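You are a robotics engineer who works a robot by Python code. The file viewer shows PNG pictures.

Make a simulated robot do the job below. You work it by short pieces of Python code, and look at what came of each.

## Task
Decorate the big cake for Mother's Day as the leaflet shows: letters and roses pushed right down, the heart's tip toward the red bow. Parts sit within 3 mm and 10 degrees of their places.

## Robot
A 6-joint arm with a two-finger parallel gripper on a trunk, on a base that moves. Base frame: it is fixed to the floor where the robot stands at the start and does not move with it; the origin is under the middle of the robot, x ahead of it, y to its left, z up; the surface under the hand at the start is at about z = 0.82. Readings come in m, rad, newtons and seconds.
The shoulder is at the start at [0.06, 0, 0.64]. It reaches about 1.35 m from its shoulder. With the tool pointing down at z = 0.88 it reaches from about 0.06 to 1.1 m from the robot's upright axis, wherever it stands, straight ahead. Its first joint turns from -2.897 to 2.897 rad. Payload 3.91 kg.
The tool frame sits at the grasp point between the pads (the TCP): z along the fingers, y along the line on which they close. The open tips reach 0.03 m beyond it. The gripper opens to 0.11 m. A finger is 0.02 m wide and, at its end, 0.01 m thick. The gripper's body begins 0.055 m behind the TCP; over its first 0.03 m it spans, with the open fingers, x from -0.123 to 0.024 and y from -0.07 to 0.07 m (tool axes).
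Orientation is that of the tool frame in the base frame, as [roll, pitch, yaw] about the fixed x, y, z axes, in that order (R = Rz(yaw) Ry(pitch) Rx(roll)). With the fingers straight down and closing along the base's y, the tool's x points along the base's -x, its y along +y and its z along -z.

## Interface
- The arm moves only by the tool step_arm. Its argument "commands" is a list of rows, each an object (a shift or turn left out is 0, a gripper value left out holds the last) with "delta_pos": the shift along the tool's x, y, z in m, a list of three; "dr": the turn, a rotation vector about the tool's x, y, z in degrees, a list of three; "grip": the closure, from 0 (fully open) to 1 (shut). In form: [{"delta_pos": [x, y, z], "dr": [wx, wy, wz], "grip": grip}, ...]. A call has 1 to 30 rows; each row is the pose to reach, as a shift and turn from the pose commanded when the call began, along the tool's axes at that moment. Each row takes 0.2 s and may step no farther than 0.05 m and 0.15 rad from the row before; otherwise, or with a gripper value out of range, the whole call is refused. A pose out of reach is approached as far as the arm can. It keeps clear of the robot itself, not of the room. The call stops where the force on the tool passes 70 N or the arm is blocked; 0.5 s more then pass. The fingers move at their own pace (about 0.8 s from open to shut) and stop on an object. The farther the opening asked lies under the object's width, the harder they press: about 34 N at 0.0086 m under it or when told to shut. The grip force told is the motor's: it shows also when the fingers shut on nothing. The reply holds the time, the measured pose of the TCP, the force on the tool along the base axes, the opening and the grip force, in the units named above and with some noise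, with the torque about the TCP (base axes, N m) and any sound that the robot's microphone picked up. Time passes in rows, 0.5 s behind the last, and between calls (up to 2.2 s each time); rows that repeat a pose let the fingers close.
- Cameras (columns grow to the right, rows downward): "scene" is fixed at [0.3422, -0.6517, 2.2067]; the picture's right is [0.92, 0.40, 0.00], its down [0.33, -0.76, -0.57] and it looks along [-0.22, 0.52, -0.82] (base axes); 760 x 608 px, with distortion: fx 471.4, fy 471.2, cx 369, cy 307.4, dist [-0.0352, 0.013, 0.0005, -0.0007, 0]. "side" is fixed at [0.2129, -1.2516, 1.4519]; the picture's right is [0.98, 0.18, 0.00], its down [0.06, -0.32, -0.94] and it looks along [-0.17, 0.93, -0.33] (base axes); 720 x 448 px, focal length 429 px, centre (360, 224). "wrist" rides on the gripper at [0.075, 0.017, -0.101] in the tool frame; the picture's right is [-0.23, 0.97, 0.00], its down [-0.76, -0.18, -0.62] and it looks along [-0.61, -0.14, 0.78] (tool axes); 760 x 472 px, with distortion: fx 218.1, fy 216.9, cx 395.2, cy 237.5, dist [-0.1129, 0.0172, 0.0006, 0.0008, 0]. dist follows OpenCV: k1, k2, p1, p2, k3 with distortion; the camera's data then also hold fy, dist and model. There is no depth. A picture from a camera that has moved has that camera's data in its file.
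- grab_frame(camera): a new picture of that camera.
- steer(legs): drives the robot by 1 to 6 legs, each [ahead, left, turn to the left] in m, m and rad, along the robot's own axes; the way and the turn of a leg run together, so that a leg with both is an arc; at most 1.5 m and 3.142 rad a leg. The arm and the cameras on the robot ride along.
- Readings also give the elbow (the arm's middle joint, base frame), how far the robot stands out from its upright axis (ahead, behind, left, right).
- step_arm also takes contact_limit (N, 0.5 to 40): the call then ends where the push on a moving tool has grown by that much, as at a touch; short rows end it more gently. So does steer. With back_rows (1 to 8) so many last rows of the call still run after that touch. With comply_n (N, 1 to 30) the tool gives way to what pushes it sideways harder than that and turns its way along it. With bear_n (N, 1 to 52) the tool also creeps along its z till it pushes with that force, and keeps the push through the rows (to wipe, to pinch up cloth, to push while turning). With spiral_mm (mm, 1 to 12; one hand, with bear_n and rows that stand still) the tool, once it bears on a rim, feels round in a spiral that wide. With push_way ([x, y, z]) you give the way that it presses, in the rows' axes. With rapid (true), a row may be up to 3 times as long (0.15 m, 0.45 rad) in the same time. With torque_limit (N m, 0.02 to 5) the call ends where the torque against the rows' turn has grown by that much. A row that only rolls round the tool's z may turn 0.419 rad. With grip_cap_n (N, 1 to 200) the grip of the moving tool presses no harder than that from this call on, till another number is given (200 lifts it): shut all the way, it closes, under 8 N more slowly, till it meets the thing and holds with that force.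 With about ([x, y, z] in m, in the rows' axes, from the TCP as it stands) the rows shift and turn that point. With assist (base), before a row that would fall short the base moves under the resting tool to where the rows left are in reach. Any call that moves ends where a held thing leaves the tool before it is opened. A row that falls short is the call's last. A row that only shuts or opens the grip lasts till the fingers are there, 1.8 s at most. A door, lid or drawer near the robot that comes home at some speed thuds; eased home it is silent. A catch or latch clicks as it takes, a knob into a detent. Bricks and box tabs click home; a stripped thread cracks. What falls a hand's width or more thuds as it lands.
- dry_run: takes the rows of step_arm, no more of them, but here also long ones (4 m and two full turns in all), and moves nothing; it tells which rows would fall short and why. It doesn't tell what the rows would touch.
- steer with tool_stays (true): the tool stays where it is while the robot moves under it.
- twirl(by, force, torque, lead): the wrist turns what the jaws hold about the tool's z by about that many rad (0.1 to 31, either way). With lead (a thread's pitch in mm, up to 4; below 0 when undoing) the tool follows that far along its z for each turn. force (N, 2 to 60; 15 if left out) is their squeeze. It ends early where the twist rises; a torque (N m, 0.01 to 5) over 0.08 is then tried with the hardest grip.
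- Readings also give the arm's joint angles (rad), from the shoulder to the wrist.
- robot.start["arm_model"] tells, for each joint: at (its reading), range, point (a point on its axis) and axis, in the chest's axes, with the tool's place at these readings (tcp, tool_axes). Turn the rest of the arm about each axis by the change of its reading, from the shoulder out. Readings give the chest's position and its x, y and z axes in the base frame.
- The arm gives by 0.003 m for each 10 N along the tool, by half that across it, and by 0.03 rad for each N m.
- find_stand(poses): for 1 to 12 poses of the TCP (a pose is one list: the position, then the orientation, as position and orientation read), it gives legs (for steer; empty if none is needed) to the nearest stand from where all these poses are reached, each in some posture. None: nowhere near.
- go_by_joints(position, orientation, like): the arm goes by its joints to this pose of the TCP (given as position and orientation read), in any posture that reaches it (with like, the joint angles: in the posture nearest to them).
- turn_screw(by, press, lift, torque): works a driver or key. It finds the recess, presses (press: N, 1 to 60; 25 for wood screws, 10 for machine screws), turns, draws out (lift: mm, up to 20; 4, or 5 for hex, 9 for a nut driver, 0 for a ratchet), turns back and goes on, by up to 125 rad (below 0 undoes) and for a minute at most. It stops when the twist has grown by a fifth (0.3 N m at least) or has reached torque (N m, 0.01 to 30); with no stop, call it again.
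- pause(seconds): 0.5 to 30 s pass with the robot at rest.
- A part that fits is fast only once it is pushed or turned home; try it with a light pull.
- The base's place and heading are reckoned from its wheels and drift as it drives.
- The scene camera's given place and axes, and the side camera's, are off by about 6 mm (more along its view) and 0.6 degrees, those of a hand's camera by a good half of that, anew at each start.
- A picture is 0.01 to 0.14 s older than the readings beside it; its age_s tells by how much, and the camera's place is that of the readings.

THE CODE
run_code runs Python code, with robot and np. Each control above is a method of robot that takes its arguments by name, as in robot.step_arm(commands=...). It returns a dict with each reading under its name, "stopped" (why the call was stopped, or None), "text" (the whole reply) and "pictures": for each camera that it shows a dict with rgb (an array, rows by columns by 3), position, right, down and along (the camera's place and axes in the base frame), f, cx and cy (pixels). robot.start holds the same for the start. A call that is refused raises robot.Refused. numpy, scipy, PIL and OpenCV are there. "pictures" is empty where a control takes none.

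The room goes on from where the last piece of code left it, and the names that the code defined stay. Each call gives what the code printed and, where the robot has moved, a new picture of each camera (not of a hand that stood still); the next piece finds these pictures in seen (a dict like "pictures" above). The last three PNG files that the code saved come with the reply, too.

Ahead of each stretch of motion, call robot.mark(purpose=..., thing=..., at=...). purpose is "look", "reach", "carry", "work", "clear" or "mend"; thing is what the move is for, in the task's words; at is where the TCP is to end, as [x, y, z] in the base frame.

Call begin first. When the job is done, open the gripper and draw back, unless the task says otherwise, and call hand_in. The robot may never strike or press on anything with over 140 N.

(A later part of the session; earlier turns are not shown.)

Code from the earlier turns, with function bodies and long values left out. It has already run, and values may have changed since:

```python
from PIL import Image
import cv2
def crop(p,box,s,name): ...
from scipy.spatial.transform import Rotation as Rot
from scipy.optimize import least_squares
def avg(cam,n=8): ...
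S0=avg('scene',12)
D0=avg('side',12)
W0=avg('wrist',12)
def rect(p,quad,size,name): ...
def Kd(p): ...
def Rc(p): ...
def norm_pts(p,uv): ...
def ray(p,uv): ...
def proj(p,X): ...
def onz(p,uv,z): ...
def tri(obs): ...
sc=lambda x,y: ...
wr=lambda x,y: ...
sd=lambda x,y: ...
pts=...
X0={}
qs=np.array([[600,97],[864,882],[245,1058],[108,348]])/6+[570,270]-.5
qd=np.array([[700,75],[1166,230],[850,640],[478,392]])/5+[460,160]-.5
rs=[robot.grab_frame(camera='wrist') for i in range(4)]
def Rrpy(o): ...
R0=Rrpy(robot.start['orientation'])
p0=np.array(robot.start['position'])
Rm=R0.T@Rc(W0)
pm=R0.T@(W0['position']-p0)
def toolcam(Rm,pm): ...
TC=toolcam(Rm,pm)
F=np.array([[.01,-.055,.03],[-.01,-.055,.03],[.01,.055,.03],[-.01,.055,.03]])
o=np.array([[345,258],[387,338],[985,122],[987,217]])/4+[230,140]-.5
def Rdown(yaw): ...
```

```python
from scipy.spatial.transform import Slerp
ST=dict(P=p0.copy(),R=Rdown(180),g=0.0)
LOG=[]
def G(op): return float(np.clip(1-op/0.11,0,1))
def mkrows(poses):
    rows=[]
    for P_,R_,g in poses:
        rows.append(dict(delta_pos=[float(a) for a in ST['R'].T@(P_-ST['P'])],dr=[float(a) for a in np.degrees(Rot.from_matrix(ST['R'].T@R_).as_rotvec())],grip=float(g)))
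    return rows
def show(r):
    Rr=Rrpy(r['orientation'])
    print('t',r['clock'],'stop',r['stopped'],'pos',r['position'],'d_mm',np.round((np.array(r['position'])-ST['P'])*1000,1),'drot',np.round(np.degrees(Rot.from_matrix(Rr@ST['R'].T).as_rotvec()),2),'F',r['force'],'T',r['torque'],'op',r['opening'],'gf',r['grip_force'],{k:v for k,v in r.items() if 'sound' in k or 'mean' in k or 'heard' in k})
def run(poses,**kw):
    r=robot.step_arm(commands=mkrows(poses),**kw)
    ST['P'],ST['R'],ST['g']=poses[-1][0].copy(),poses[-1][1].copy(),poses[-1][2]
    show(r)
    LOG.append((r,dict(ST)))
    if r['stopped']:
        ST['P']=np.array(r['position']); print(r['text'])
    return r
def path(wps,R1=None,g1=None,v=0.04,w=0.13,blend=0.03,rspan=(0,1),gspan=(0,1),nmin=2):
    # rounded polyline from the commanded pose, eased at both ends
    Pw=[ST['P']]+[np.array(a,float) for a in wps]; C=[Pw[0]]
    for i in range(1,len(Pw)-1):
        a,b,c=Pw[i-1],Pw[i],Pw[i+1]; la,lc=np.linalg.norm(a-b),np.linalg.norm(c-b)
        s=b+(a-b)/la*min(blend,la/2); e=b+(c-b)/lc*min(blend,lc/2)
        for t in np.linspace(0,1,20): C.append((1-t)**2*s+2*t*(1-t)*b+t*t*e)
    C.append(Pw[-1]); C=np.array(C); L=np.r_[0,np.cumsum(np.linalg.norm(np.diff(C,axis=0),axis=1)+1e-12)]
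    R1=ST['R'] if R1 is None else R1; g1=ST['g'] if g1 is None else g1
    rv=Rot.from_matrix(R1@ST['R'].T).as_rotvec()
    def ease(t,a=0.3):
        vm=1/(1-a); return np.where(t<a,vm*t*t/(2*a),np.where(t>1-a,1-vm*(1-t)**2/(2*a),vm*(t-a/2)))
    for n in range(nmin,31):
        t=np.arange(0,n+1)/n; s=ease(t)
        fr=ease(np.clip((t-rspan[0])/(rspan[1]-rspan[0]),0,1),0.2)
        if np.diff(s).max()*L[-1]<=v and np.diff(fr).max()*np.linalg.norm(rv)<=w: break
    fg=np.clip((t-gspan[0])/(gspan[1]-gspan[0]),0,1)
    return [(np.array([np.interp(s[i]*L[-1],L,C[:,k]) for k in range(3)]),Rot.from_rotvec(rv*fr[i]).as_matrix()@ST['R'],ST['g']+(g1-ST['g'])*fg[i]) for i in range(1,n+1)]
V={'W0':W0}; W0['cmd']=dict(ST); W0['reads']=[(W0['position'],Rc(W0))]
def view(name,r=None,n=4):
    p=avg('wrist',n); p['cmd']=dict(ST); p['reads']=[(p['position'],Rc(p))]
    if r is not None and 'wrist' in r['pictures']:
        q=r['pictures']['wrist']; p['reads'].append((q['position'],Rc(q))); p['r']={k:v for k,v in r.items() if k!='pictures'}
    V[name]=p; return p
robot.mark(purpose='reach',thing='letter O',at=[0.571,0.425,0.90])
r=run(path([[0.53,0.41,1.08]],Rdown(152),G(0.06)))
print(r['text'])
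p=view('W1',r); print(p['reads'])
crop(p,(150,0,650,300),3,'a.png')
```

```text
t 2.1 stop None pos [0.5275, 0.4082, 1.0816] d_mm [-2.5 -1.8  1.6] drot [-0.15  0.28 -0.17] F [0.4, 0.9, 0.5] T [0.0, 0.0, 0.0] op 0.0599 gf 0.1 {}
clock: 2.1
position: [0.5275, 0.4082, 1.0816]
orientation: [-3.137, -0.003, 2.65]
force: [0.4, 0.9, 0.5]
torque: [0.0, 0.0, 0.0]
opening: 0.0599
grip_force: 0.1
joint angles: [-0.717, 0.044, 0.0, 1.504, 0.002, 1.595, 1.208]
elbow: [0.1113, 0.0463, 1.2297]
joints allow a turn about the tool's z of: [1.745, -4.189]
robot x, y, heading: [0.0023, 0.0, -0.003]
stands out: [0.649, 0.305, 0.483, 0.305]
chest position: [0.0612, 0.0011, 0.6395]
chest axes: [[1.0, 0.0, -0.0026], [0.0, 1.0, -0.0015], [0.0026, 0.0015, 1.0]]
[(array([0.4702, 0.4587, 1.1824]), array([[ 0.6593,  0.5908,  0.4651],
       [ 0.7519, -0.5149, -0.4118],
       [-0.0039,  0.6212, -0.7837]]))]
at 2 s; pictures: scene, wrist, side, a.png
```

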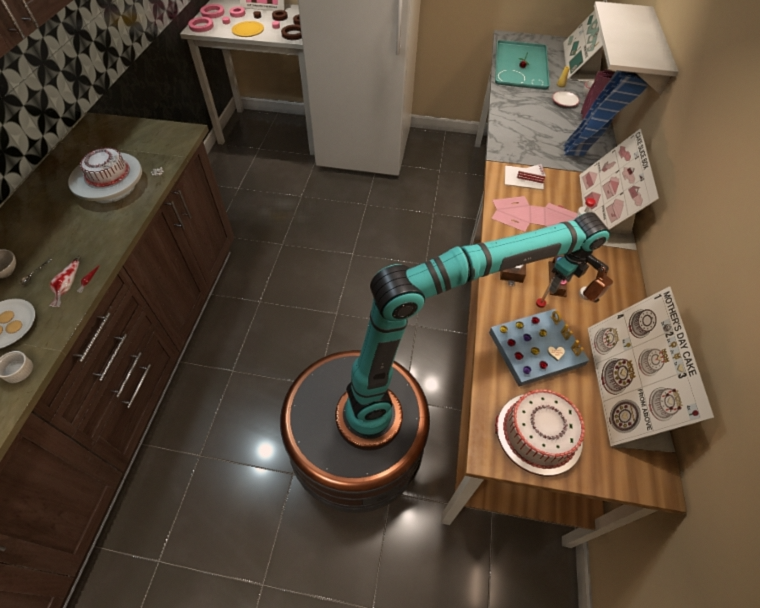

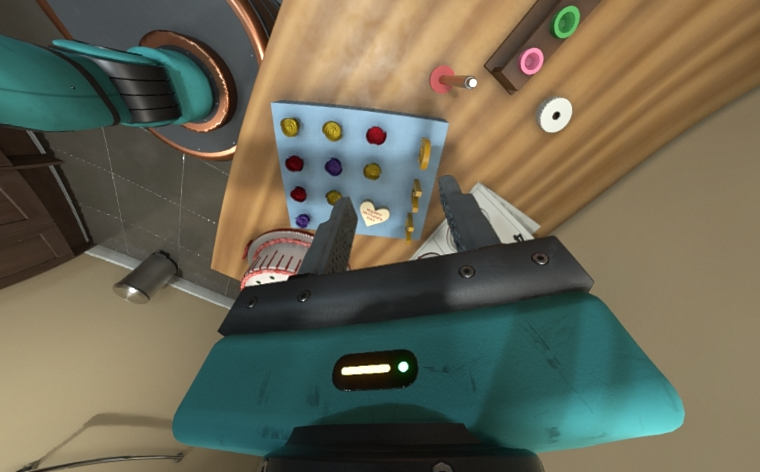

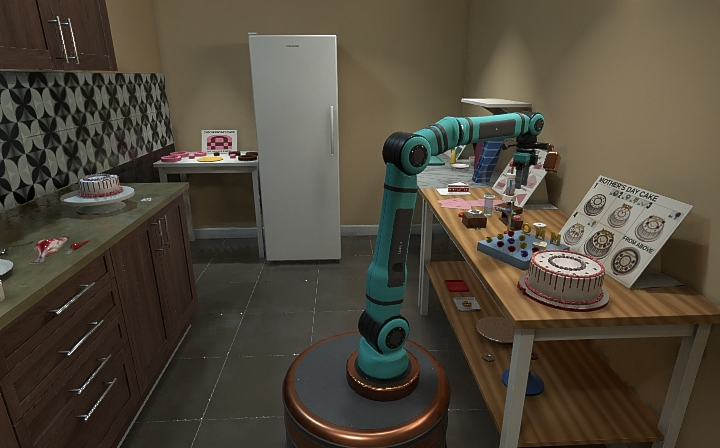

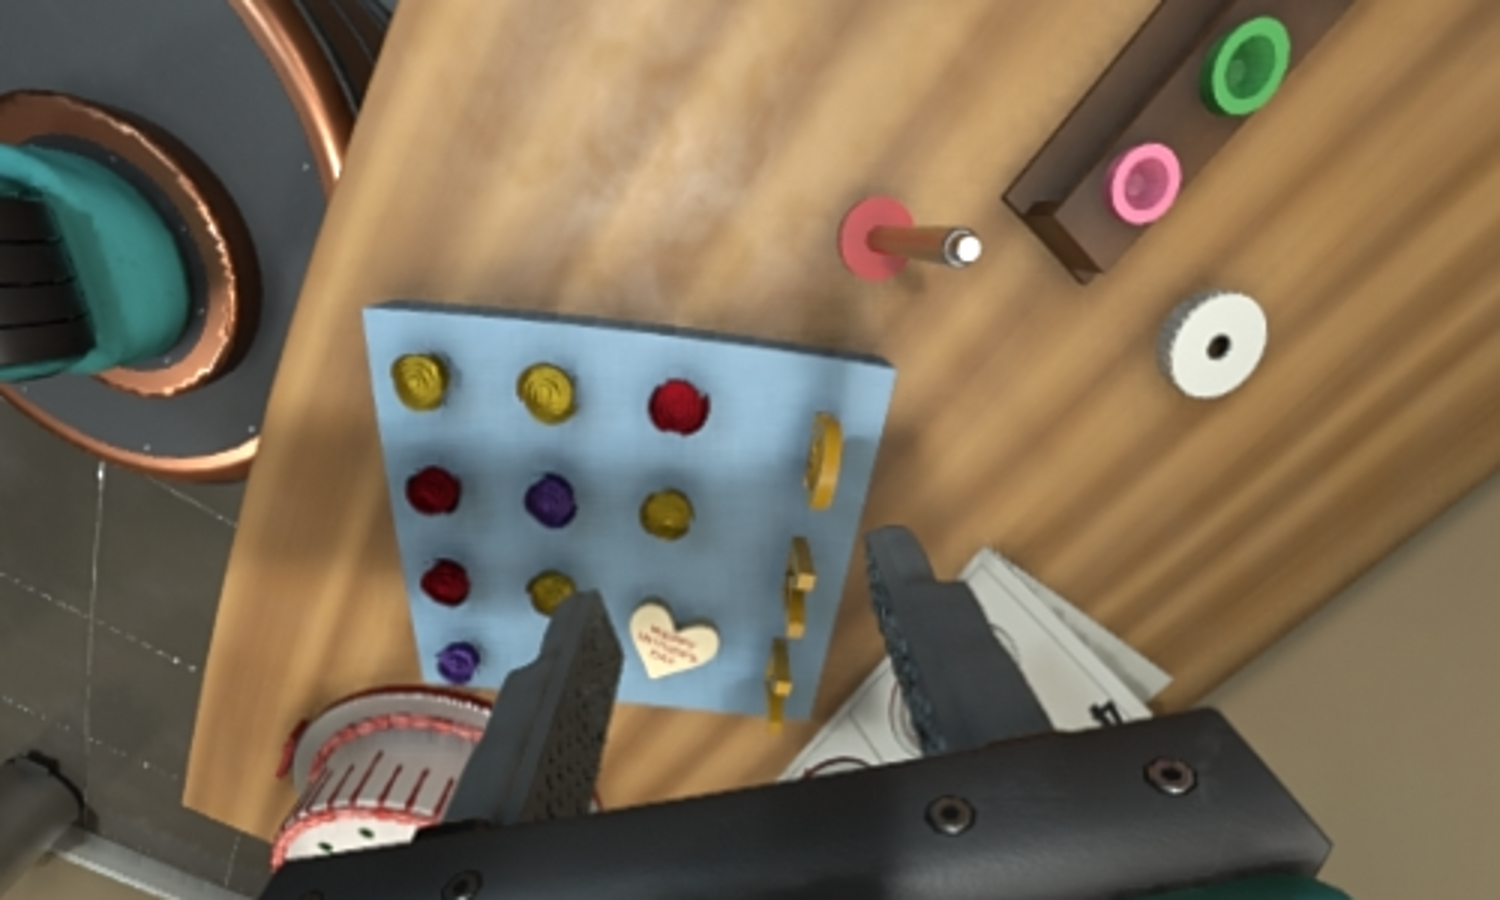

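```python
def toolpose(p):
    R=Rc(p)@Rm.T; return p['position']-R@pm,R
def showseen():
    P_,R_=toolpose(seen['wrist']); print('seen',P_,np.round((P_-ST['P'])*1000,1),np.round(np.degrees(Rot.from_matrix(R_@ST['R'].T).as_rotvec()),2))
showseen()
print(r['pictures'].keys(), seen['wrist']['position'])
W1=V['W1']
w1=lambda x,y:np.array([x,y])/3+[150,0]-.5
for k,u in dict(Y1=w1(420,381),Y2=w1(546,393),R3=w1(679,407),Y3=w1(666,514),O=w1(824,460),blkB=w1(895,372),blkA=w1(362,309),blkC=w1(808,719)).items():
    print(k,tri([(W0,pts[k][1]),(W1,u)]))
print(tri([(W0,np.array([1010,100])/4+[230,140]-.5),(W1,w1(966,248))]))
```

```text
seen [0.5281 0.4088 1.0811] [-1.9 -1.2  1.1] [-0.22  0.37 -0.06]
dict_keys([]) [0.4702 0.4587 1.1824]
Y1 (array([0.4144, 0.3081, 0.86  ]), [array([ 0.4, -0.7]), array([0., 1.])])
Y2 (array([0.4597, 0.3477, 0.8606]), [array([ 0.4, -0.7]), array([-0.,  1.])])
R3 (array([0.5068, 0.3879, 0.8545]), [array([ 0.4, -0.6]), array([-0.1,  0.9])])
Y3 (array([0.5407, 0.3462, 0.8565]), [array([ 0.3, -0.5]), array([0. , 0.8])])
O (array([0.5714, 0.4247, 0.8587]), [array([ 0.4, -0.6]), array([-0.1,  1.1])])
blkB (array([0.5663, 0.4761, 0.8328]), [array([ 0.3, -0.3]), array([-0.2,  0.7])])
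blkA (array([0.3728, 0.3097, 0.8471]), [array([ 0.3, -0.4]), array([0. , 0.6])])
blkC (array([0.7133, 0.3088, 0.8341]), [array([ 0. , -0.4]), array([0.2, 0.5])])
(array([0.5171, 0.5066, 0.9531]), [array([ 0.7, -0.4]), array([-0.8,  1.3])])
at 2 s; pictures: none, as the robot has not moved
```

```python
r=run(path([[0.569,0.425,0.975]],Rdown(131.5),G(0.032)))
p=view('W2',r)
crop(p,(200,0,600,280),4,'a.png')
```

```text
t 3.4 stop None pos [0.5673, 0.4228, 0.9745] d_mm [-1.7 -2.2 -0.5] drot [ 0.02 -0.03 -0.12] F [-0.6, -0.2, -0.3] T [-0.01, 0.0, 0.0] op 0.0319 gf 0.0 {}
at 3 s; pictures: scene, wrist, side, a.png
```

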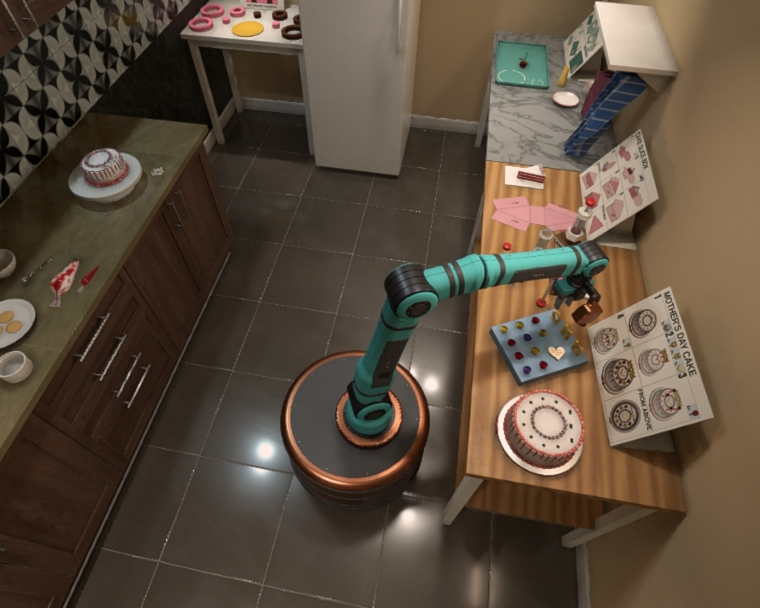

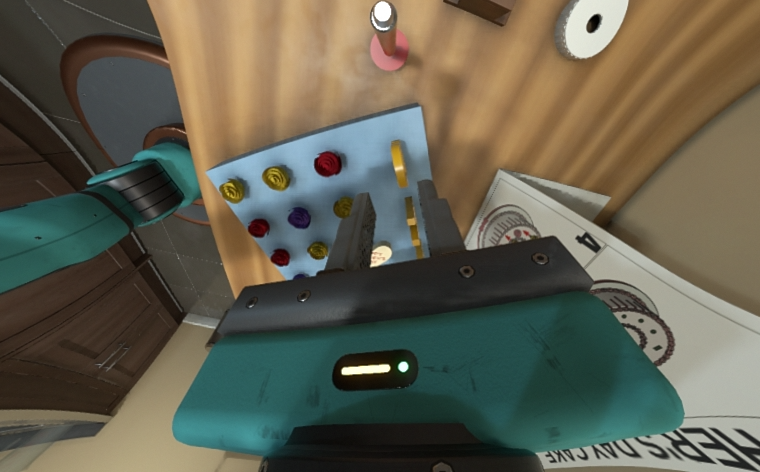

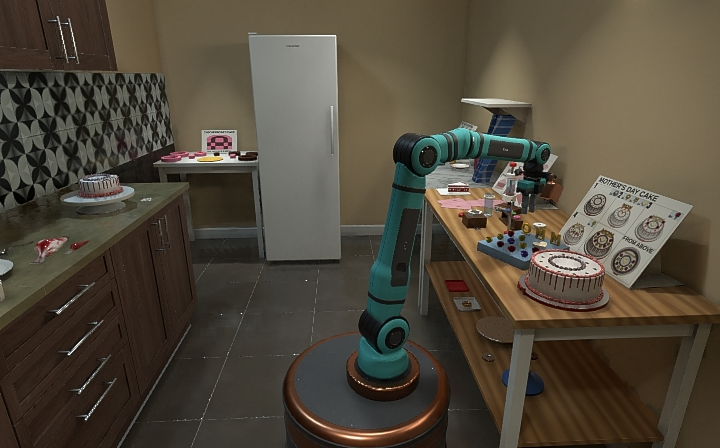

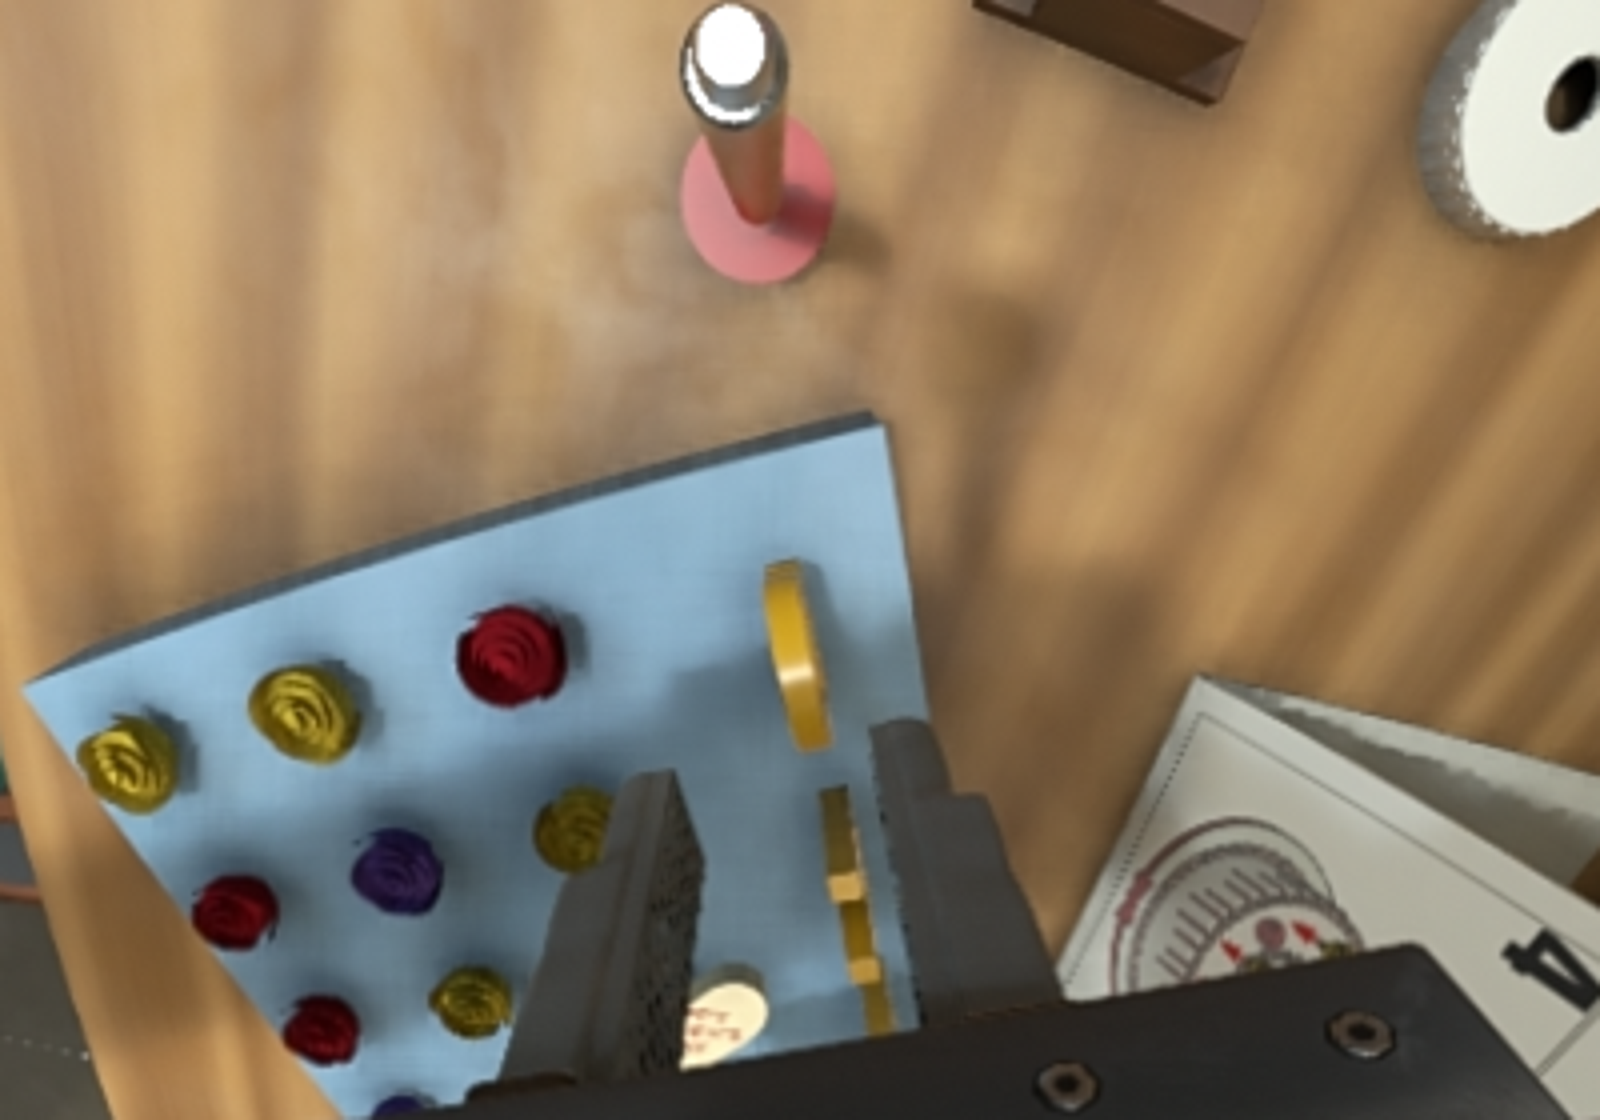

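```python
W2=V['W2']; showseen()
from scipy import ndimage as ndi
def vcam(p,X,half,n=120,up=(0,0,1)):
    a=X-p['position']; d=np.linalg.norm(a); a=a/d; rr=np.cross(a,up); rr/=np.linalg.norm(rr); dd=np.cross(a,rr)
    s=(np.arange(n)-(n-1)/2)/n*2*half; U,Vv=np.meshgrid(s,s); Q=X+U[...,None]*rr+Vv[...,None]*dd
    uv=proj(p,Q).reshape(n,n,2).astype(np.float32)
    return cv2.remap(p['rgb'],uv[...,0],uv[...,1],cv2.INTER_CUBIC),Q
def rose_c(p,uv,kind,z=0.86):
    X=onz(p,uv,z)[0]; im,Q=vcam(p,X,0.022); f=im.astype(float)+1
    r_,g_,b_=f[...,0],f[...,1],f[...,2]
    s={'R':(r_-g_)/(r_+g_+60),'Y':(r_-b_)/(r_+b_+30),'P':(r_+b_-2*g_)/(r_+b_+60)}[kind]
    yy,xx=np.mgrid[:120,:120]; rr=np.hypot(xx-59.5,yy-59.5)
    th=0.55*np.median(s[rr>48])+0.45*np.median(s[rr<20]); m=ndi.binary_fill_holes(s>th); m=ndi.binary_opening(m,iterations=3)
    l,_=ndi.label(m); m=l==l[60,60]
    return proj(p,Q[m].mean(0))[0],2*np.sqrt(m.sum()/np.pi)*0.044/120
def hole_c(p,uv,z=0.905,half=0.011):
    for it in range(2):
        X=onz(p,uv,z)[0]; s=np.linspace(-half,half,67); U,Vv=np.meshgrid(s,s); Q=X+np.dstack([U,Vv,0*U])
        m=proj(p,Q).reshape(67,67,2).astype(np.float32); im=cv2.remap(p['rgb'][...,0].astype(np.float32),m[...,0],m[...,1],cv2.INTER_LINEAR)
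        rr=np.hypot(U,Vv); bg=np.median(im[(rr>half*.85)&(rr<half)]); lo=im[rr<half*.6].min()
        w=np.clip(((bg-im)/(bg-lo)-0.3)/0.3,0,1)*(rr<half*.9); uv=proj(p,(Q*w[...,None]).sum((0,1))/w.sum())[0]
    return uv
V['S']=S0; V['D']=D0
OBS={}  # (view,point)->(uv,sigma)
w2=lambda x,y:np.array([x,y])/4+[200,0]-.5
ro={'W1':dict(Y1=w1(420,381),Y2=w1(546,393),R3=w1(679,407),Y3=w1(666,514),R1=w1(433,490),P1=w1(550,500),R2=w1(445,582)),
    'W2':dict(Y2=w2(305,714),R3=w2(512,656),R1=w2(234,912),P1=w2(398,871),R2=w2(322,1030),Y4=w2(470,1002))}
for vn,i in (('S',0),('W0',1),('D',2)):
    ro[vn]={k:v[i] for k,v in pts.items() if k[0] in 'RYP' and v[i] is not None and not(vn=='D' and k in('R3','Y1','Y2'))}
    for k,v in pts.items():
        if v[i] is None: continue
        if k.startswith('blk') or k=='htip': OBS[vn,k]=(v[i],0.6)
        elif k[0] in 'hs' and not (vn=='D' and k in('h1',)): OBS[vn,k]=(hole_c(V[vn],v[i]) if vn!='D' else v[i],0.2 if vn!='D' else .3)
for vn,d in ro.items():
    for k,u in d.items():
        c,dia=rose_c(V[vn],u,k[0]); OBS[vn,k]=(c,0.5 if vn in('W1','W2') else 0.35); print(vn,k,np.round(c-u,1),round(dia*1000,1),end=' | ')
for k,u in dict(blkB=w1(895,372),blkA=w1(362,309),blkC=w1(808,719),htip=w1(654,679),pole=w1(966,248),disc=w1(1218,346),leafBL=w1(985,547)).items(): OBS['W1',k]=(u,0.5)
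for k,u in dict(blkB=w2(884,425),blkA=w2(22,687),pole=w2(730,45),disc=w2(1577,94),leafBL=w2(1198,675)).items(): OBS['W2',k]=(u,0.5)
OBS['S','disc']=(np.array([585,733])/6+[490,170]-.5,.3); OBS['D','disc']=(np.array([478,927])/6+[460,70]-.5,.4)
OBS['S','leafBL']=(qs[3],.6); OBS['W0','leafBL']=(wr(1237,726),.5); OBS['W0','pole']=(np.array([1014,103])/4+[230,140]-.5,.7)
ims=[np.array(Image.fromarray(V[k]['rgb']).crop(b).resize((600,600),Image.BICUBIC)) for k,b in (('W0',(290,190,340,240)),('W1',(320,185,370,235)),('W2',(345,180,395,230)),('W0',(460,155,510,205)),('W1',(425,165,475,215)),('W2',(400,170,450,220)))]
Image.fromarray(np.vstack([np.hstack(ims[:3]),np.hstack(ims[3:])])).save('a.png')
D2=avg('side',8); crop(D2,(490,170,580,270),12,'b.png')
```

```text
seen [0.5683 0.4224 0.9749] [-0.7 -2.6 -0.1] [-0.09  0.2  -0.05]
W1 Y1 [0.4 0.2] 24.8 | W1 Y2 [0.6 0.2] 25.5 | W1 R3 [-0.2  0.3] 24.6 | W1 Y3 [0.3 0.2] 24.6 | W1 R1 [0.3 0.5] 23.6 | W1 P1 [0.5 0.6] 24.3 | W1 R2 [0.5 0.5] 23.0 | W2 Y2 [0.5 0.1] 25.8 | W2 R3 [0.2 0.4] 25.0 | W2 R1 [0.2 0. ] 23.3 | W2 P1 [0.3 0.5] 24.9 | W2 R2 [0.2 0.2] 23.4 | W2 Y4 [ 0.9 -0. ] 23.8 | S Y1 [0.1 0.1] 23.1 | S Y2 [-0.1  0. ] 22.6 | S R3 [0.1 0. ] 20.5 | S R1 [-0. -0.] 21.2 | S P1 [-0.2  0.1] 22.1 | S Y3 [0. 0.] 21.8 | S R2 [-0.   0.1] 22.1 | S Y4 [-0.   0.1] 23.7 | S P2 [-0.2  0. ] 22.2 | S R4 [-0.   0.2] 21.0 | W0 Y1 [-0. -0.] 24.7 | W0 Y2 [-0.1  0.1] 24.5 | W0 R3 [ 0.  -0.1] 22.8 | W0 R1 [0.  0.2] 23.5 | W0 P1 [-0.   0.2] 24.0 | W0 Y3 [0.1 0.1] 23.6 | W0 R2 [0.3 0.2] 22.9 | W0 Y4 [0.3 0.3] 23.4 | W0 P2 [0.  0.3] 23.8 | W0 R4 [0.  0.1] 22.9 | D R1 [-0.1 -0. ] 19.7 | D P1 [-0.1  0.1] 21.4 | D Y3 [-0. -0.] 18.6 | D R2 [-0.2  0. ] 20.8 | D Y4 [-0.1 -0.2] 20.9 | D P2 [-0.1  0.3] 21.0 |
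at 3 s; pictures: a.png, b.png
```

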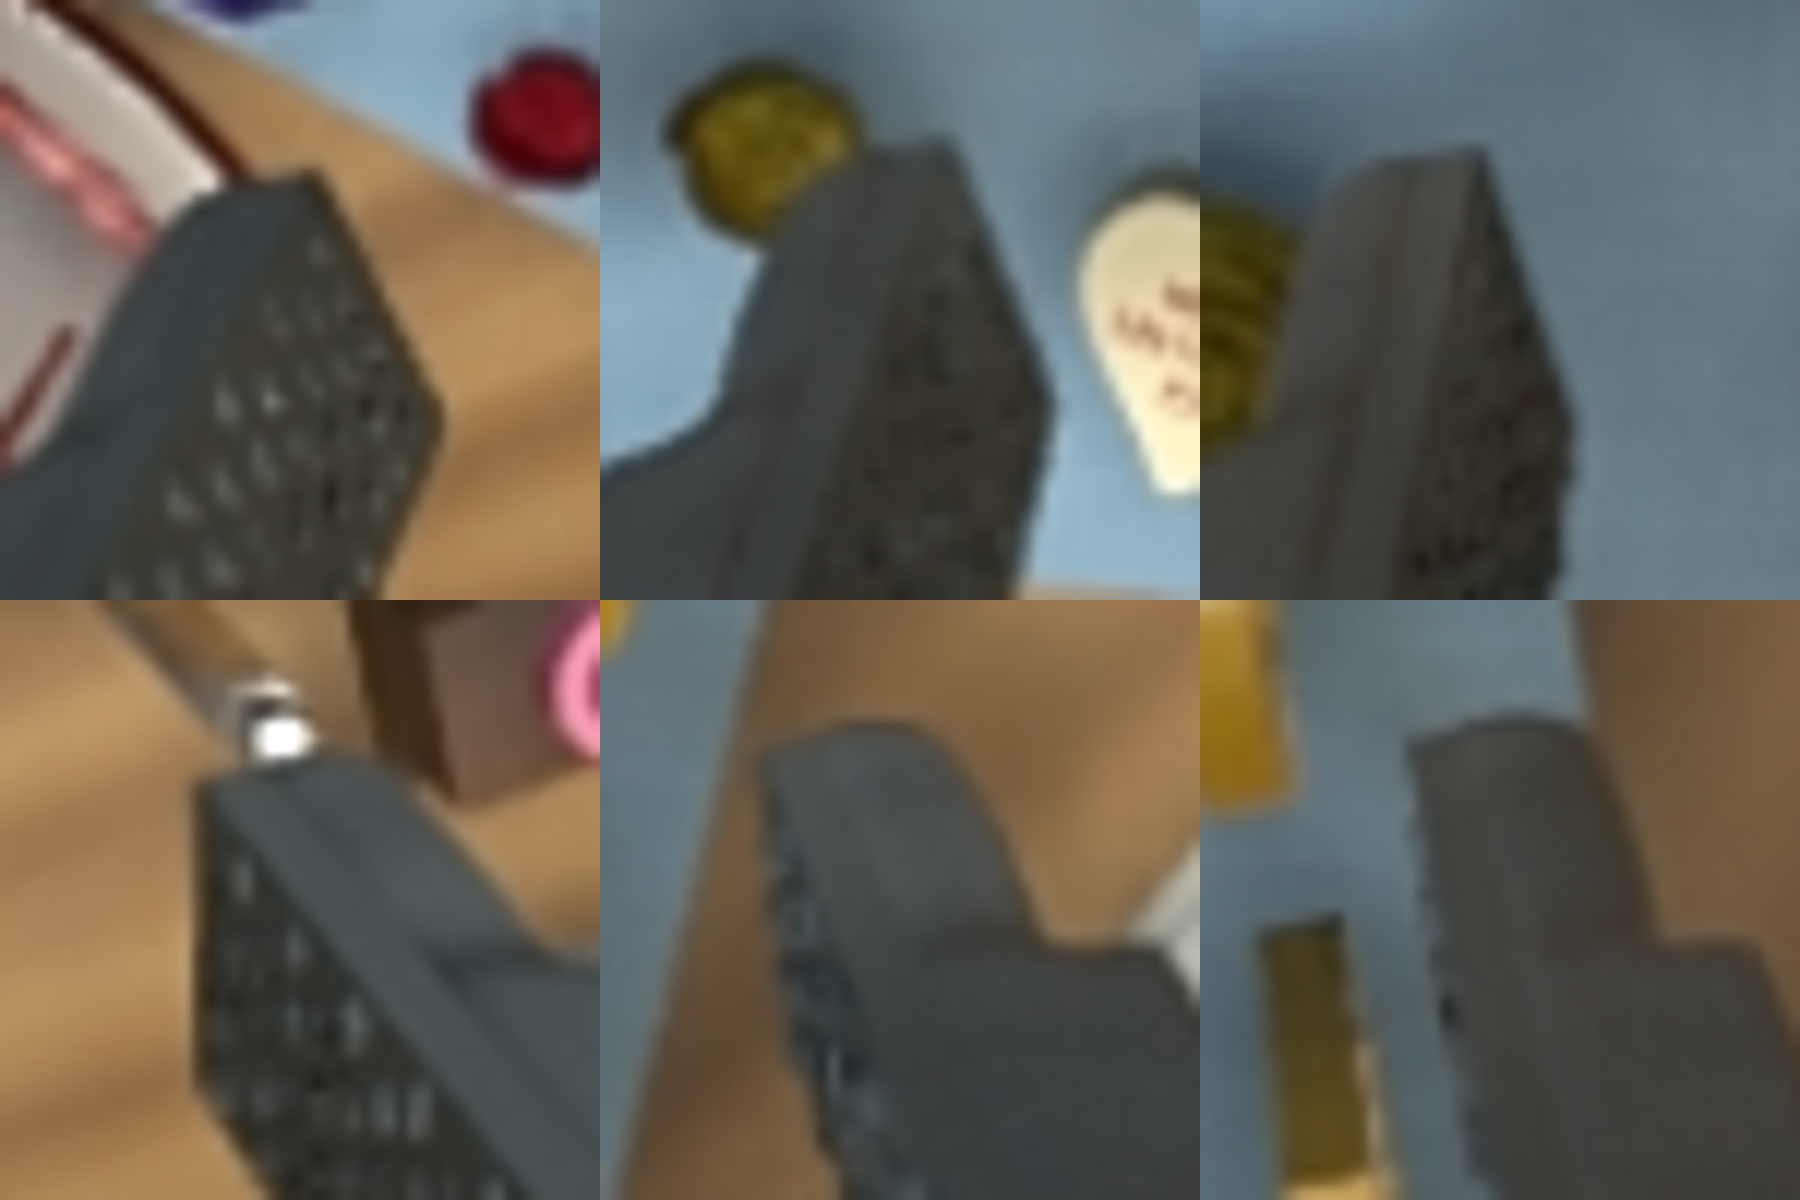

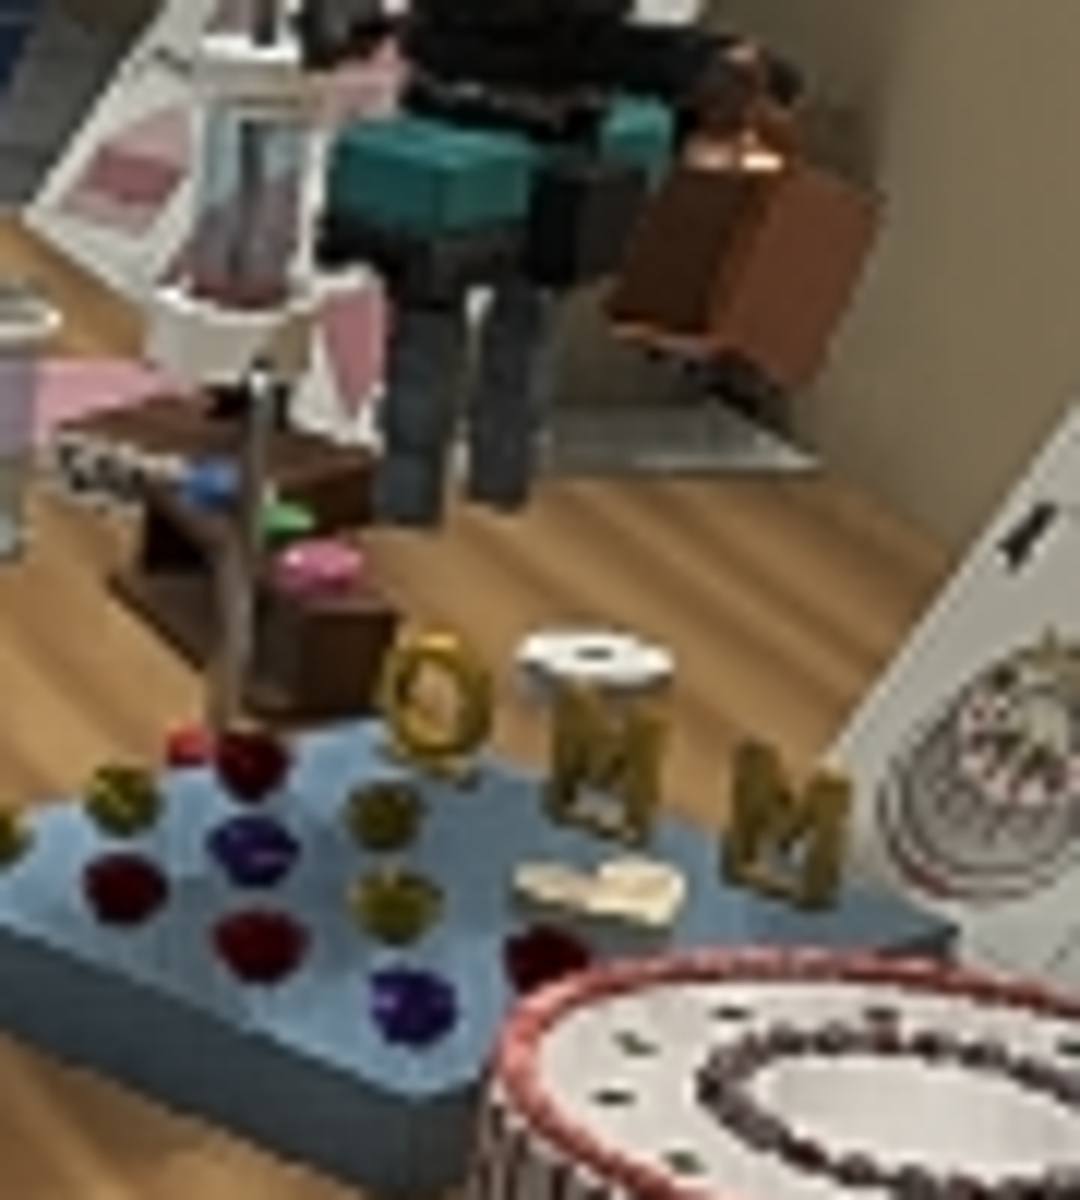

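```python
c12=lambda x,y,o:np.array([x,y])/12+o-.5
FO=[(.11,-1,1,c12(315,172,(290,190))),(.11,-1,-1,c12(447,425,(290,190))),(.06,-1,1,c12(348,135,(320,185))),(.06,-1,-1,c12(457,400,(320,185))),
(.032,-1,1,c12(282,145,(345,180))),(.032,-1,-1,c12(378,418,(345,180))),(.11,1,1,c12(195,185,(460,155))),(.11,1,-1,c12(195,485,(460,155))),(.06,1,1,c12(157,152,(425,165))),(.032,1,1,c12(205,140,(400,170)))]
# nominal mount: right has no z part
pm=np.array([0.075,0.017,-0.101])
az=np.arctan2(0.2272,0.9738); el=np.arctan2(0.6235,0.7818)
al=np.array([-np.cos(az)*np.sin(el),-np.sin(az)*np.sin(el),np.cos(el)]); ri=np.array([-np.sin(az),np.cos(az),0]); Rm=np.array([ri,np.cross(al,ri),al]).T; print(Rm.T)
def mod(p,x):
    q=dict(p); R=Rot.from_rotvec(x[3:6]).as_matrix()@Rc(p); q.update(position=p['position']+x[:3],right=R[:,0],down=R[:,1],along=R[:,2]); return q
def wcam(p,m,x=np.zeros(6)):
    P_,R_=toolpose(p); P_=P_+x[:3]; R_=Rot.from_rotvec(x[3:]).as_matrix()@R_
    R=R_@Rot.from_rotvec(m[3:]).as_matrix()@Rm; q=dict(p); q.update(position=P_+R_@(pm+m[:3]),right=R[:,0],down=R[:,1],along=R[:,2],tP=P_,tR=R_); return q
XB={}; CAM={}; SOL={}
TOBS=[]
def BA(verbose=True,zt_sig=0.001):
    cnt={}
    for (v,k) in OBS: cnt[k]=cnt.get(k,0)+1
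    names=[k for k in cnt if cnt[k]>=2 or k[0] in 'hs']; wv=sorted({v for v,k in OBS if v[0]=='W'})
    for k in names:
        if k not in XB:
            o=[(V[v],OBS[v,kk][0]) for v,kk in OBS if kk==k]; XB[k]=tri(o)[0] if len(o)>1 else onz(o[0][0],o[0][1],.905)[0]
    n0=20+6*len(wv); x0=np.r_[np.zeros(18),0.009,0.03,np.zeros(6*len(wv)),np.ravel([XB[k] for k in names])]
    by={v:[k for k in names if (v,k) in OBS] for v in wv+['S','D']}
    idx={k:i for i,k in enumerate(names)}
    ou={v:np.array([OBS[v,k][0] for k in by[v]]) for v in by}; osg={v:np.array([OBS[v,k][1] for k in by[v]])[:,None] for v in by}; oi={v:[idx[k] for k in by[v]] for v in by}
    groups=[[idx[k] for k in names if f(k)] for f in (lambda k:k[0] in 'RYP',lambda k:k[:3]=='blk',lambda k:k[0] in 'hs' and len(k)==2)]
    def cams(x):
        C={'S':mod(S0,x[0:6]),'D':mod(D0,x[6:12])}
        for i,v in enumerate(wv): C[v]=wcam(V[v],x[12:18],x[20+6*i:26+6*i])
        return C
    def res(x):
        C=cams(x); X=x[n0:].reshape(-1,3); out=[]
        for v in by: out.append(((proj(C[v],X[oi[v]])-ou[v])/osg[v]).ravel())
        sg=np.r_[[.006]*3,[.008]*3]; out+= [x[:6]/sg,x[6:12]/sg,x[12:18]/(sg*.6),[(x[18]-.009)/.002,(x[19]-.03)/zt_sig]]
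        for i in range(len(wv)): out.append(x[20+6*i:26+6*i]/np.r_[[.0004]*3,[.0018]*3])
        tc=toolcam(Rot.from_rotvec(x[15:18]).as_matrix()@Rm,pm+x[12:15])
        out.append(((proj(tc,[[sx*x[18],sy*op/2,x[19]] for op,sy,sx,u in FO])-np.array([f[3] for f in FO]))/0.5).ravel())
        for g in groups: out.append((X[g,2]-X[g,2].mean())/0.0004)
        return np.concatenate(out)
    s=least_squares(res,x0,x_scale=0.001,loss='soft_l1',f_scale=2.0); x=s.x
    cov=np.linalg.inv(s.jac.T@s.jac); sdv=np.sqrt(np.diag(cov))
    CAM.update(cams(x)); SOL.update(m=x[12:18],zt=x[19],hw=x[18],tc=toolcam(Rot.from_rotvec(x[15:18]).as_matrix()@Rm,pm+x[12:15]))
    for i,k in enumerate(names): XB[k]=x[n0+3*i:n0+3*i+3]
    print('cost',s.cost,len(s.fun)-len(x)); print('S',x[:6],'D',x[6:12]); print('mount',x[12:18],sdv[12:18],x[18:20]); 
    if verbose:
        for i,v in enumerate(wv): print(v,x[20+6*i:26+6*i])
        for i,k in enumerate(names): print(k,XB[k],sdv[n0+3*i:n0+3*i+3],' '.join(v+str(np.round(proj(CAM[v],XB[k])[0]-OBS[v,k][0],1)) for v in by if (v,k) in OBS))
        print(np.round(proj(SOL['tc'],[[sx*x[18],sy*op/2,x[19]] for op,sy,sx,u in FO])-np.array([f[3] for f in FO]),1).T)
BA()
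c=CAM['W2']; print((proj(CAM['D'],c['tP']+np.array([[0,-.021,.03],[0,.021,.03]])@c['tR'].T)+.5-[490,170])*12)
```

```text
[[-0.2272  0.9738  0.    ]
 [-0.7614 -0.1776 -0.6235]
 [-0.6072 -0.1417  0.7818]]
cost 24.806034928651876 152
S [-0.0022  0.0061 -0.0079  0.0056 -0.      0.003 ] D [ 0.0005 -0.0083 -0.0014  0.0017  0.0067 -0.0017]
mount [-0.0047 -0.0012 -0.0016 -0.0038 -0.0031 -0.0029] [0.0004 0.0004 0.001  0.0023 0.0027 0.0022] [0.0093 0.0299]
W0 [-0.0001  0.0001 -0.0001  0.      0.0014  0.0004]
W1 [ 0.0001  0.0001  0.0002  0.0004 -0.001  -0.0004]
W2 [ 0.0001 -0.0002 -0.0001 -0.0009 -0.0003  0.0003]
blkA [0.3795 0.3097 0.8522] [0.0009 0.0009 0.0016] W0[-0.2  0.4] W1[ 0.2 -0. ] W2[ 0.  -0.2] S[-0.9  0.1] D[-0.4  0.4]
blkB [0.5661 0.4744 0.852 ] [0.0007 0.0006 0.0016] W0[0.5 0.5] W1[ 0.3 -0.5] W2[-0.3  0.4] S[ 0.5 -0.3]
blkC [0.7075 0.3137 0.852 ] [0.0013 0.0011 0.0016] W0[ 0.1 -0.2] W1[-0.1  0.2] S[ 0.1 -0.1] D[-0.1 -0.1]
blkD [0.5213 0.1485 0.852 ] [0.0013 0.0016 0.0016] W0[-0.3 -0.5] S[ 0.3 -0.4] D[0.8 0.1]
htip [0.6134 0.2672 0.8627] [0.0013 0.0013 0.0024] W0[ 0.2 -0.2] W1[-0.2  0. ] S[0.5 0.1]
h2 [0.5847 0.0856 0.9095] [0.0009 0.0012 0.0015] W0[0. 0.] S[-0.  0.] D[-0.1  0.1]
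h3 [0.5548 0.0601 0.9095] [0.0009 0.0013 0.0015] W0[ 0. -0.] S[0. 0.] D[-0.  0.]
h4 [0.5422 0.0228 0.9094] [0.001  0.0014 0.0015] W0[0. 0.] S[0. 0.] D[-0.1 -0.1]
h5 [ 0.5512 -0.0153  0.9094] [0.0011 0.0015 0.0015] W0[-0.  0.] S[ 0.1 -0. ] D[-0.2  0.1]
h6 [ 0.5787 -0.0433  0.9095] [0.0011 0.0015 0.0015] W0[-0. -0.] S[0.1 0. ] D[-0.2  0.1]
h7 [ 0.6164 -0.0533  0.9094] [0.0012 0.0016 0.0015] W0[-0.  0.] S[-0. -0.] D[ 0.1 -0. ]
h8 [ 0.654  -0.0416  0.9094] [0.0012 0.0016 0.0015] W0[0. 0.] S[-0.1  0. ] D[ 0.  -0.1]
h1 [0.6238 0.0913 0.9094] [0.0011 0.0014 0.0015] S[-0. -0.]
s1 [0.6674 0.076  0.9094] [0.0012 0.0015 0.0015] S[-0.1 -0. ] D[ 0.2 -0.1]
s2 [0.677  0.0333 0.9095] [0.0012 0.0016 0.0015] S[ 0. -0.] D[0.  0.3]
s3 [ 0.6866 -0.0083  0.9095] [0.0013 0.0016 0.0015] S[-0.1 -0.1] D[0.2 0.1]
Y1 [0.4205 0.3086 0.8653] [0.0008 0.0008 0.0015] W0[ 0.1 -0.1] W1[-0.1  0. ] S[0.1 0.1]
Y2 [0.4655 0.3476 0.8653] [0.0007 0.0007 0.0015] W0[ 0.  -0.1] W1[-0.   0.2] W2[ 0.1 -0. ] S[ 0.1 -0.1]
R3 [0.5105 0.3878 0.8654] [0.0006 0.0006 0.0015] W0[-0.1  0.2] W1[-0.1  0.1] W2[ 0.1 -0.4] S[-0.3  0.1]
Y3 [0.5448 0.3474 0.8652] [0.0008 0.0008 0.0015] W0[-0.  0.] W1[0.2 0.1] S[-0.1  0.1] D[-0.1 -0.2]
R1 [0.4559 0.2685 0.8653] [0.0007 0.0009 0.0015] W0[ 0.1 -0.1] W1[0. 0.] W2[0.1 0.2] S[-0. -0.] D[-0.1 -0. ]
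P1 [0.5004 0.3085 0.8652] [0.0007 0.0008 0.0015] W0[ 0.1 -0.1] W1[-0.2 -0. ] W2[-0.  0.] S[0.2 0.2] D[ 0.1 -0.1]
R2 [0.4907 0.2289 0.8652] [0.0008 0.001  0.0015] W0[ 0.1 -0.2] W1[-0.1  0.1] W2[-0.1  0. ] S[0.1 0.1] D[ 0.2 -0. ]
Y4 [0.5352 0.2686 0.8653] [0.0008 0.0009 0.0015] W0[-0.1 -0.1] W2[0.2 0.1] S[-0.1 -0. ] D[-0.  -0.1]
P2 [0.5266 0.1884 0.8653] [0.0009 0.0011 0.0015] W0[ 0.  -0.2] S[0.1 0.2] D[ 0.1 -0.3]
R4 [0.5711 0.2272 0.8653] [0.001  0.0011 0.0015] W0[ 0.1 -0. ] S[-0.1  0.1]
pole [0.5186 0.5024 0.9682] [0.0005 0.0005 0.0019] W0[-0.6  0.3] W1[ 0.1 -0.1] W2[ 0. -0.]
disc [0.6652 0.614  0.8331] [0.0015 0.0017 0.0027] W1[0.2 0.5] W2[-0.2 -0.1] S[ 0.1 -0.1] D[-0.3  0.2]
leafBL [0.6922 0.4629 0.8223] [0.0018 0.0008 0.0031] W0[ 0.  -0.5] W1[ 0.1 -0.1] W2[0.2 0.3] S[-0.3  0.1]
[[-0.1 -0.4  0.4  0.1  0.5  0.2  0.   0.4 -0.5 -0.9]
 [-0.3 -0.4  0.2  0.3  0.   0.  -0.3  0.1 -0.   0.4]]
[[403.2176 517.4942]
 [489.3039 496.7297]]
at 3 s; pictures: none, as the robot has not moved
```

```python
from PIL import ImageDraw
def ortho(p,O,eu,ev,ur,vr,ppm=6,grid=10,marks=()):
    us=np.arange(ur[0],ur[1],1/ppm)+.5/ppm; vs=np.arange(vr[1],vr[0],-1/ppm)-.5/ppm; U,Vv=np.meshgrid(us,vs)
    Q=np.asarray(O)+U[...,None]*np.asarray(eu)/1000+Vv[...,None]*np.asarray(ev)/1000
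    m=proj(p,Q).reshape(*U.shape,2).astype(np.float32); a=cv2.remap(p['rgb'],m[...,0],m[...,1],cv2.INTER_CUBIC)
    if not grid: return a,U,Vv
    im=Image.fromarray(a); d=ImageDraw.Draw(im)
    for u in range(int(np.ceil(ur[0]/grid)*grid),ur[1],grid):
        d.text(((u-ur[0])*ppm+2,0),str(u),fill=(0,255,0))
        for v in range(int(np.ceil(vr[0]/grid)*grid),vr[1],grid):
            x,y=(u-ur[0])*ppm,(vr[1]-v)*ppm; k=3 if u and v else 6; d.line([x-k,y,x+k,y],fill=(0,255,0)); d.line([x,y-k,x,y+k],fill=(0,255,0))
    for v in range(int(np.ceil(vr[0]/grid)*grid),vr[1],grid): d.text((0,(vr[1]-v)*ppm),str(v),fill=(0,255,0))
    for X in marks:
        u=(X-O)@eu*1000; v=(X-O)@ev*1000; x,y=(u-ur[0])*ppm,(vr[1]-v)*ppm; d.ellipse([x-3,y-3,x+3,y+3],outline=(255,0,255))
    return np.array(im)
def save(a,n): Image.fromarray(a).save(n)
def dirv(a): return np.array([np.cos(np.radians(a)),np.sin(np.radians(a)),0])
EZ=np.array([0,0,1.]); bu,bv=dirv(-48.6),dirv(41.4)
BC=np.mean([XB['blk'+k] for k in 'ABCD'],0)
for k in XB:
    if k[0] in 'RYPb': print(k,np.round([(XB[k]-BC)@bu*1000,(XB[k]-BC)@bv*1000],1),end=' ')
Oc,e=tri([(CAM['S'],pts['O'][0]),(CAM['W0'],pts['O'][1]),(CAM['D'],pts['O'][2]),(CAM['W1'],w1(824,462)),(CAM['W2'],w2(797,660))]); print(Oc,e,(Oc-BC)@bu,(Oc-BC)@bv)
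vL=(Oc-BC)@bv
save(np.vstack([ortho(CAM[k],BC+bv*(vL-.003),bu,EZ,(-100,100),(-8,52),6) for k in ('S','D','W0','W1')]),'a.png')
save(np.vstack([ortho(CAM[k],BC+bv*vL+EZ*z,bu,bv,(-100,100),(-15,15),8,5) for k,z in (('W2',.0),('W2',.02),('W2',.04),('W1',.04))]),'b.png')
```

```text
blkA [-107.1 -124.3] blkB [-107.3  124.6] blkC [106.8 124.3] blkD [ 107.6 -124.6] Y1 [-79.2 -94.3] Y2 [-78.7 -34.8] R3 [-79.1  25.6] Y3 [-26.1  24.5] R1 [-25.7 -94.3] P1 [-26.3 -34.4] R2 [ 27.  -94.4] Y4 [ 26.6 -34.7] P2 [ 81.1 -94.2] R4 [ 81.5 -35.2] [0.5712 0.4239 0.8783] [array([ 0.2, -0.2]), array([0.2, 0.6]), array([-0.5,  0.2]), array([-0.4,  0.4]), array([ 0.1, -0.1])] -0.06602938794931645 0.09493461286572102
at 3 s; pictures: a.png, b.png
```

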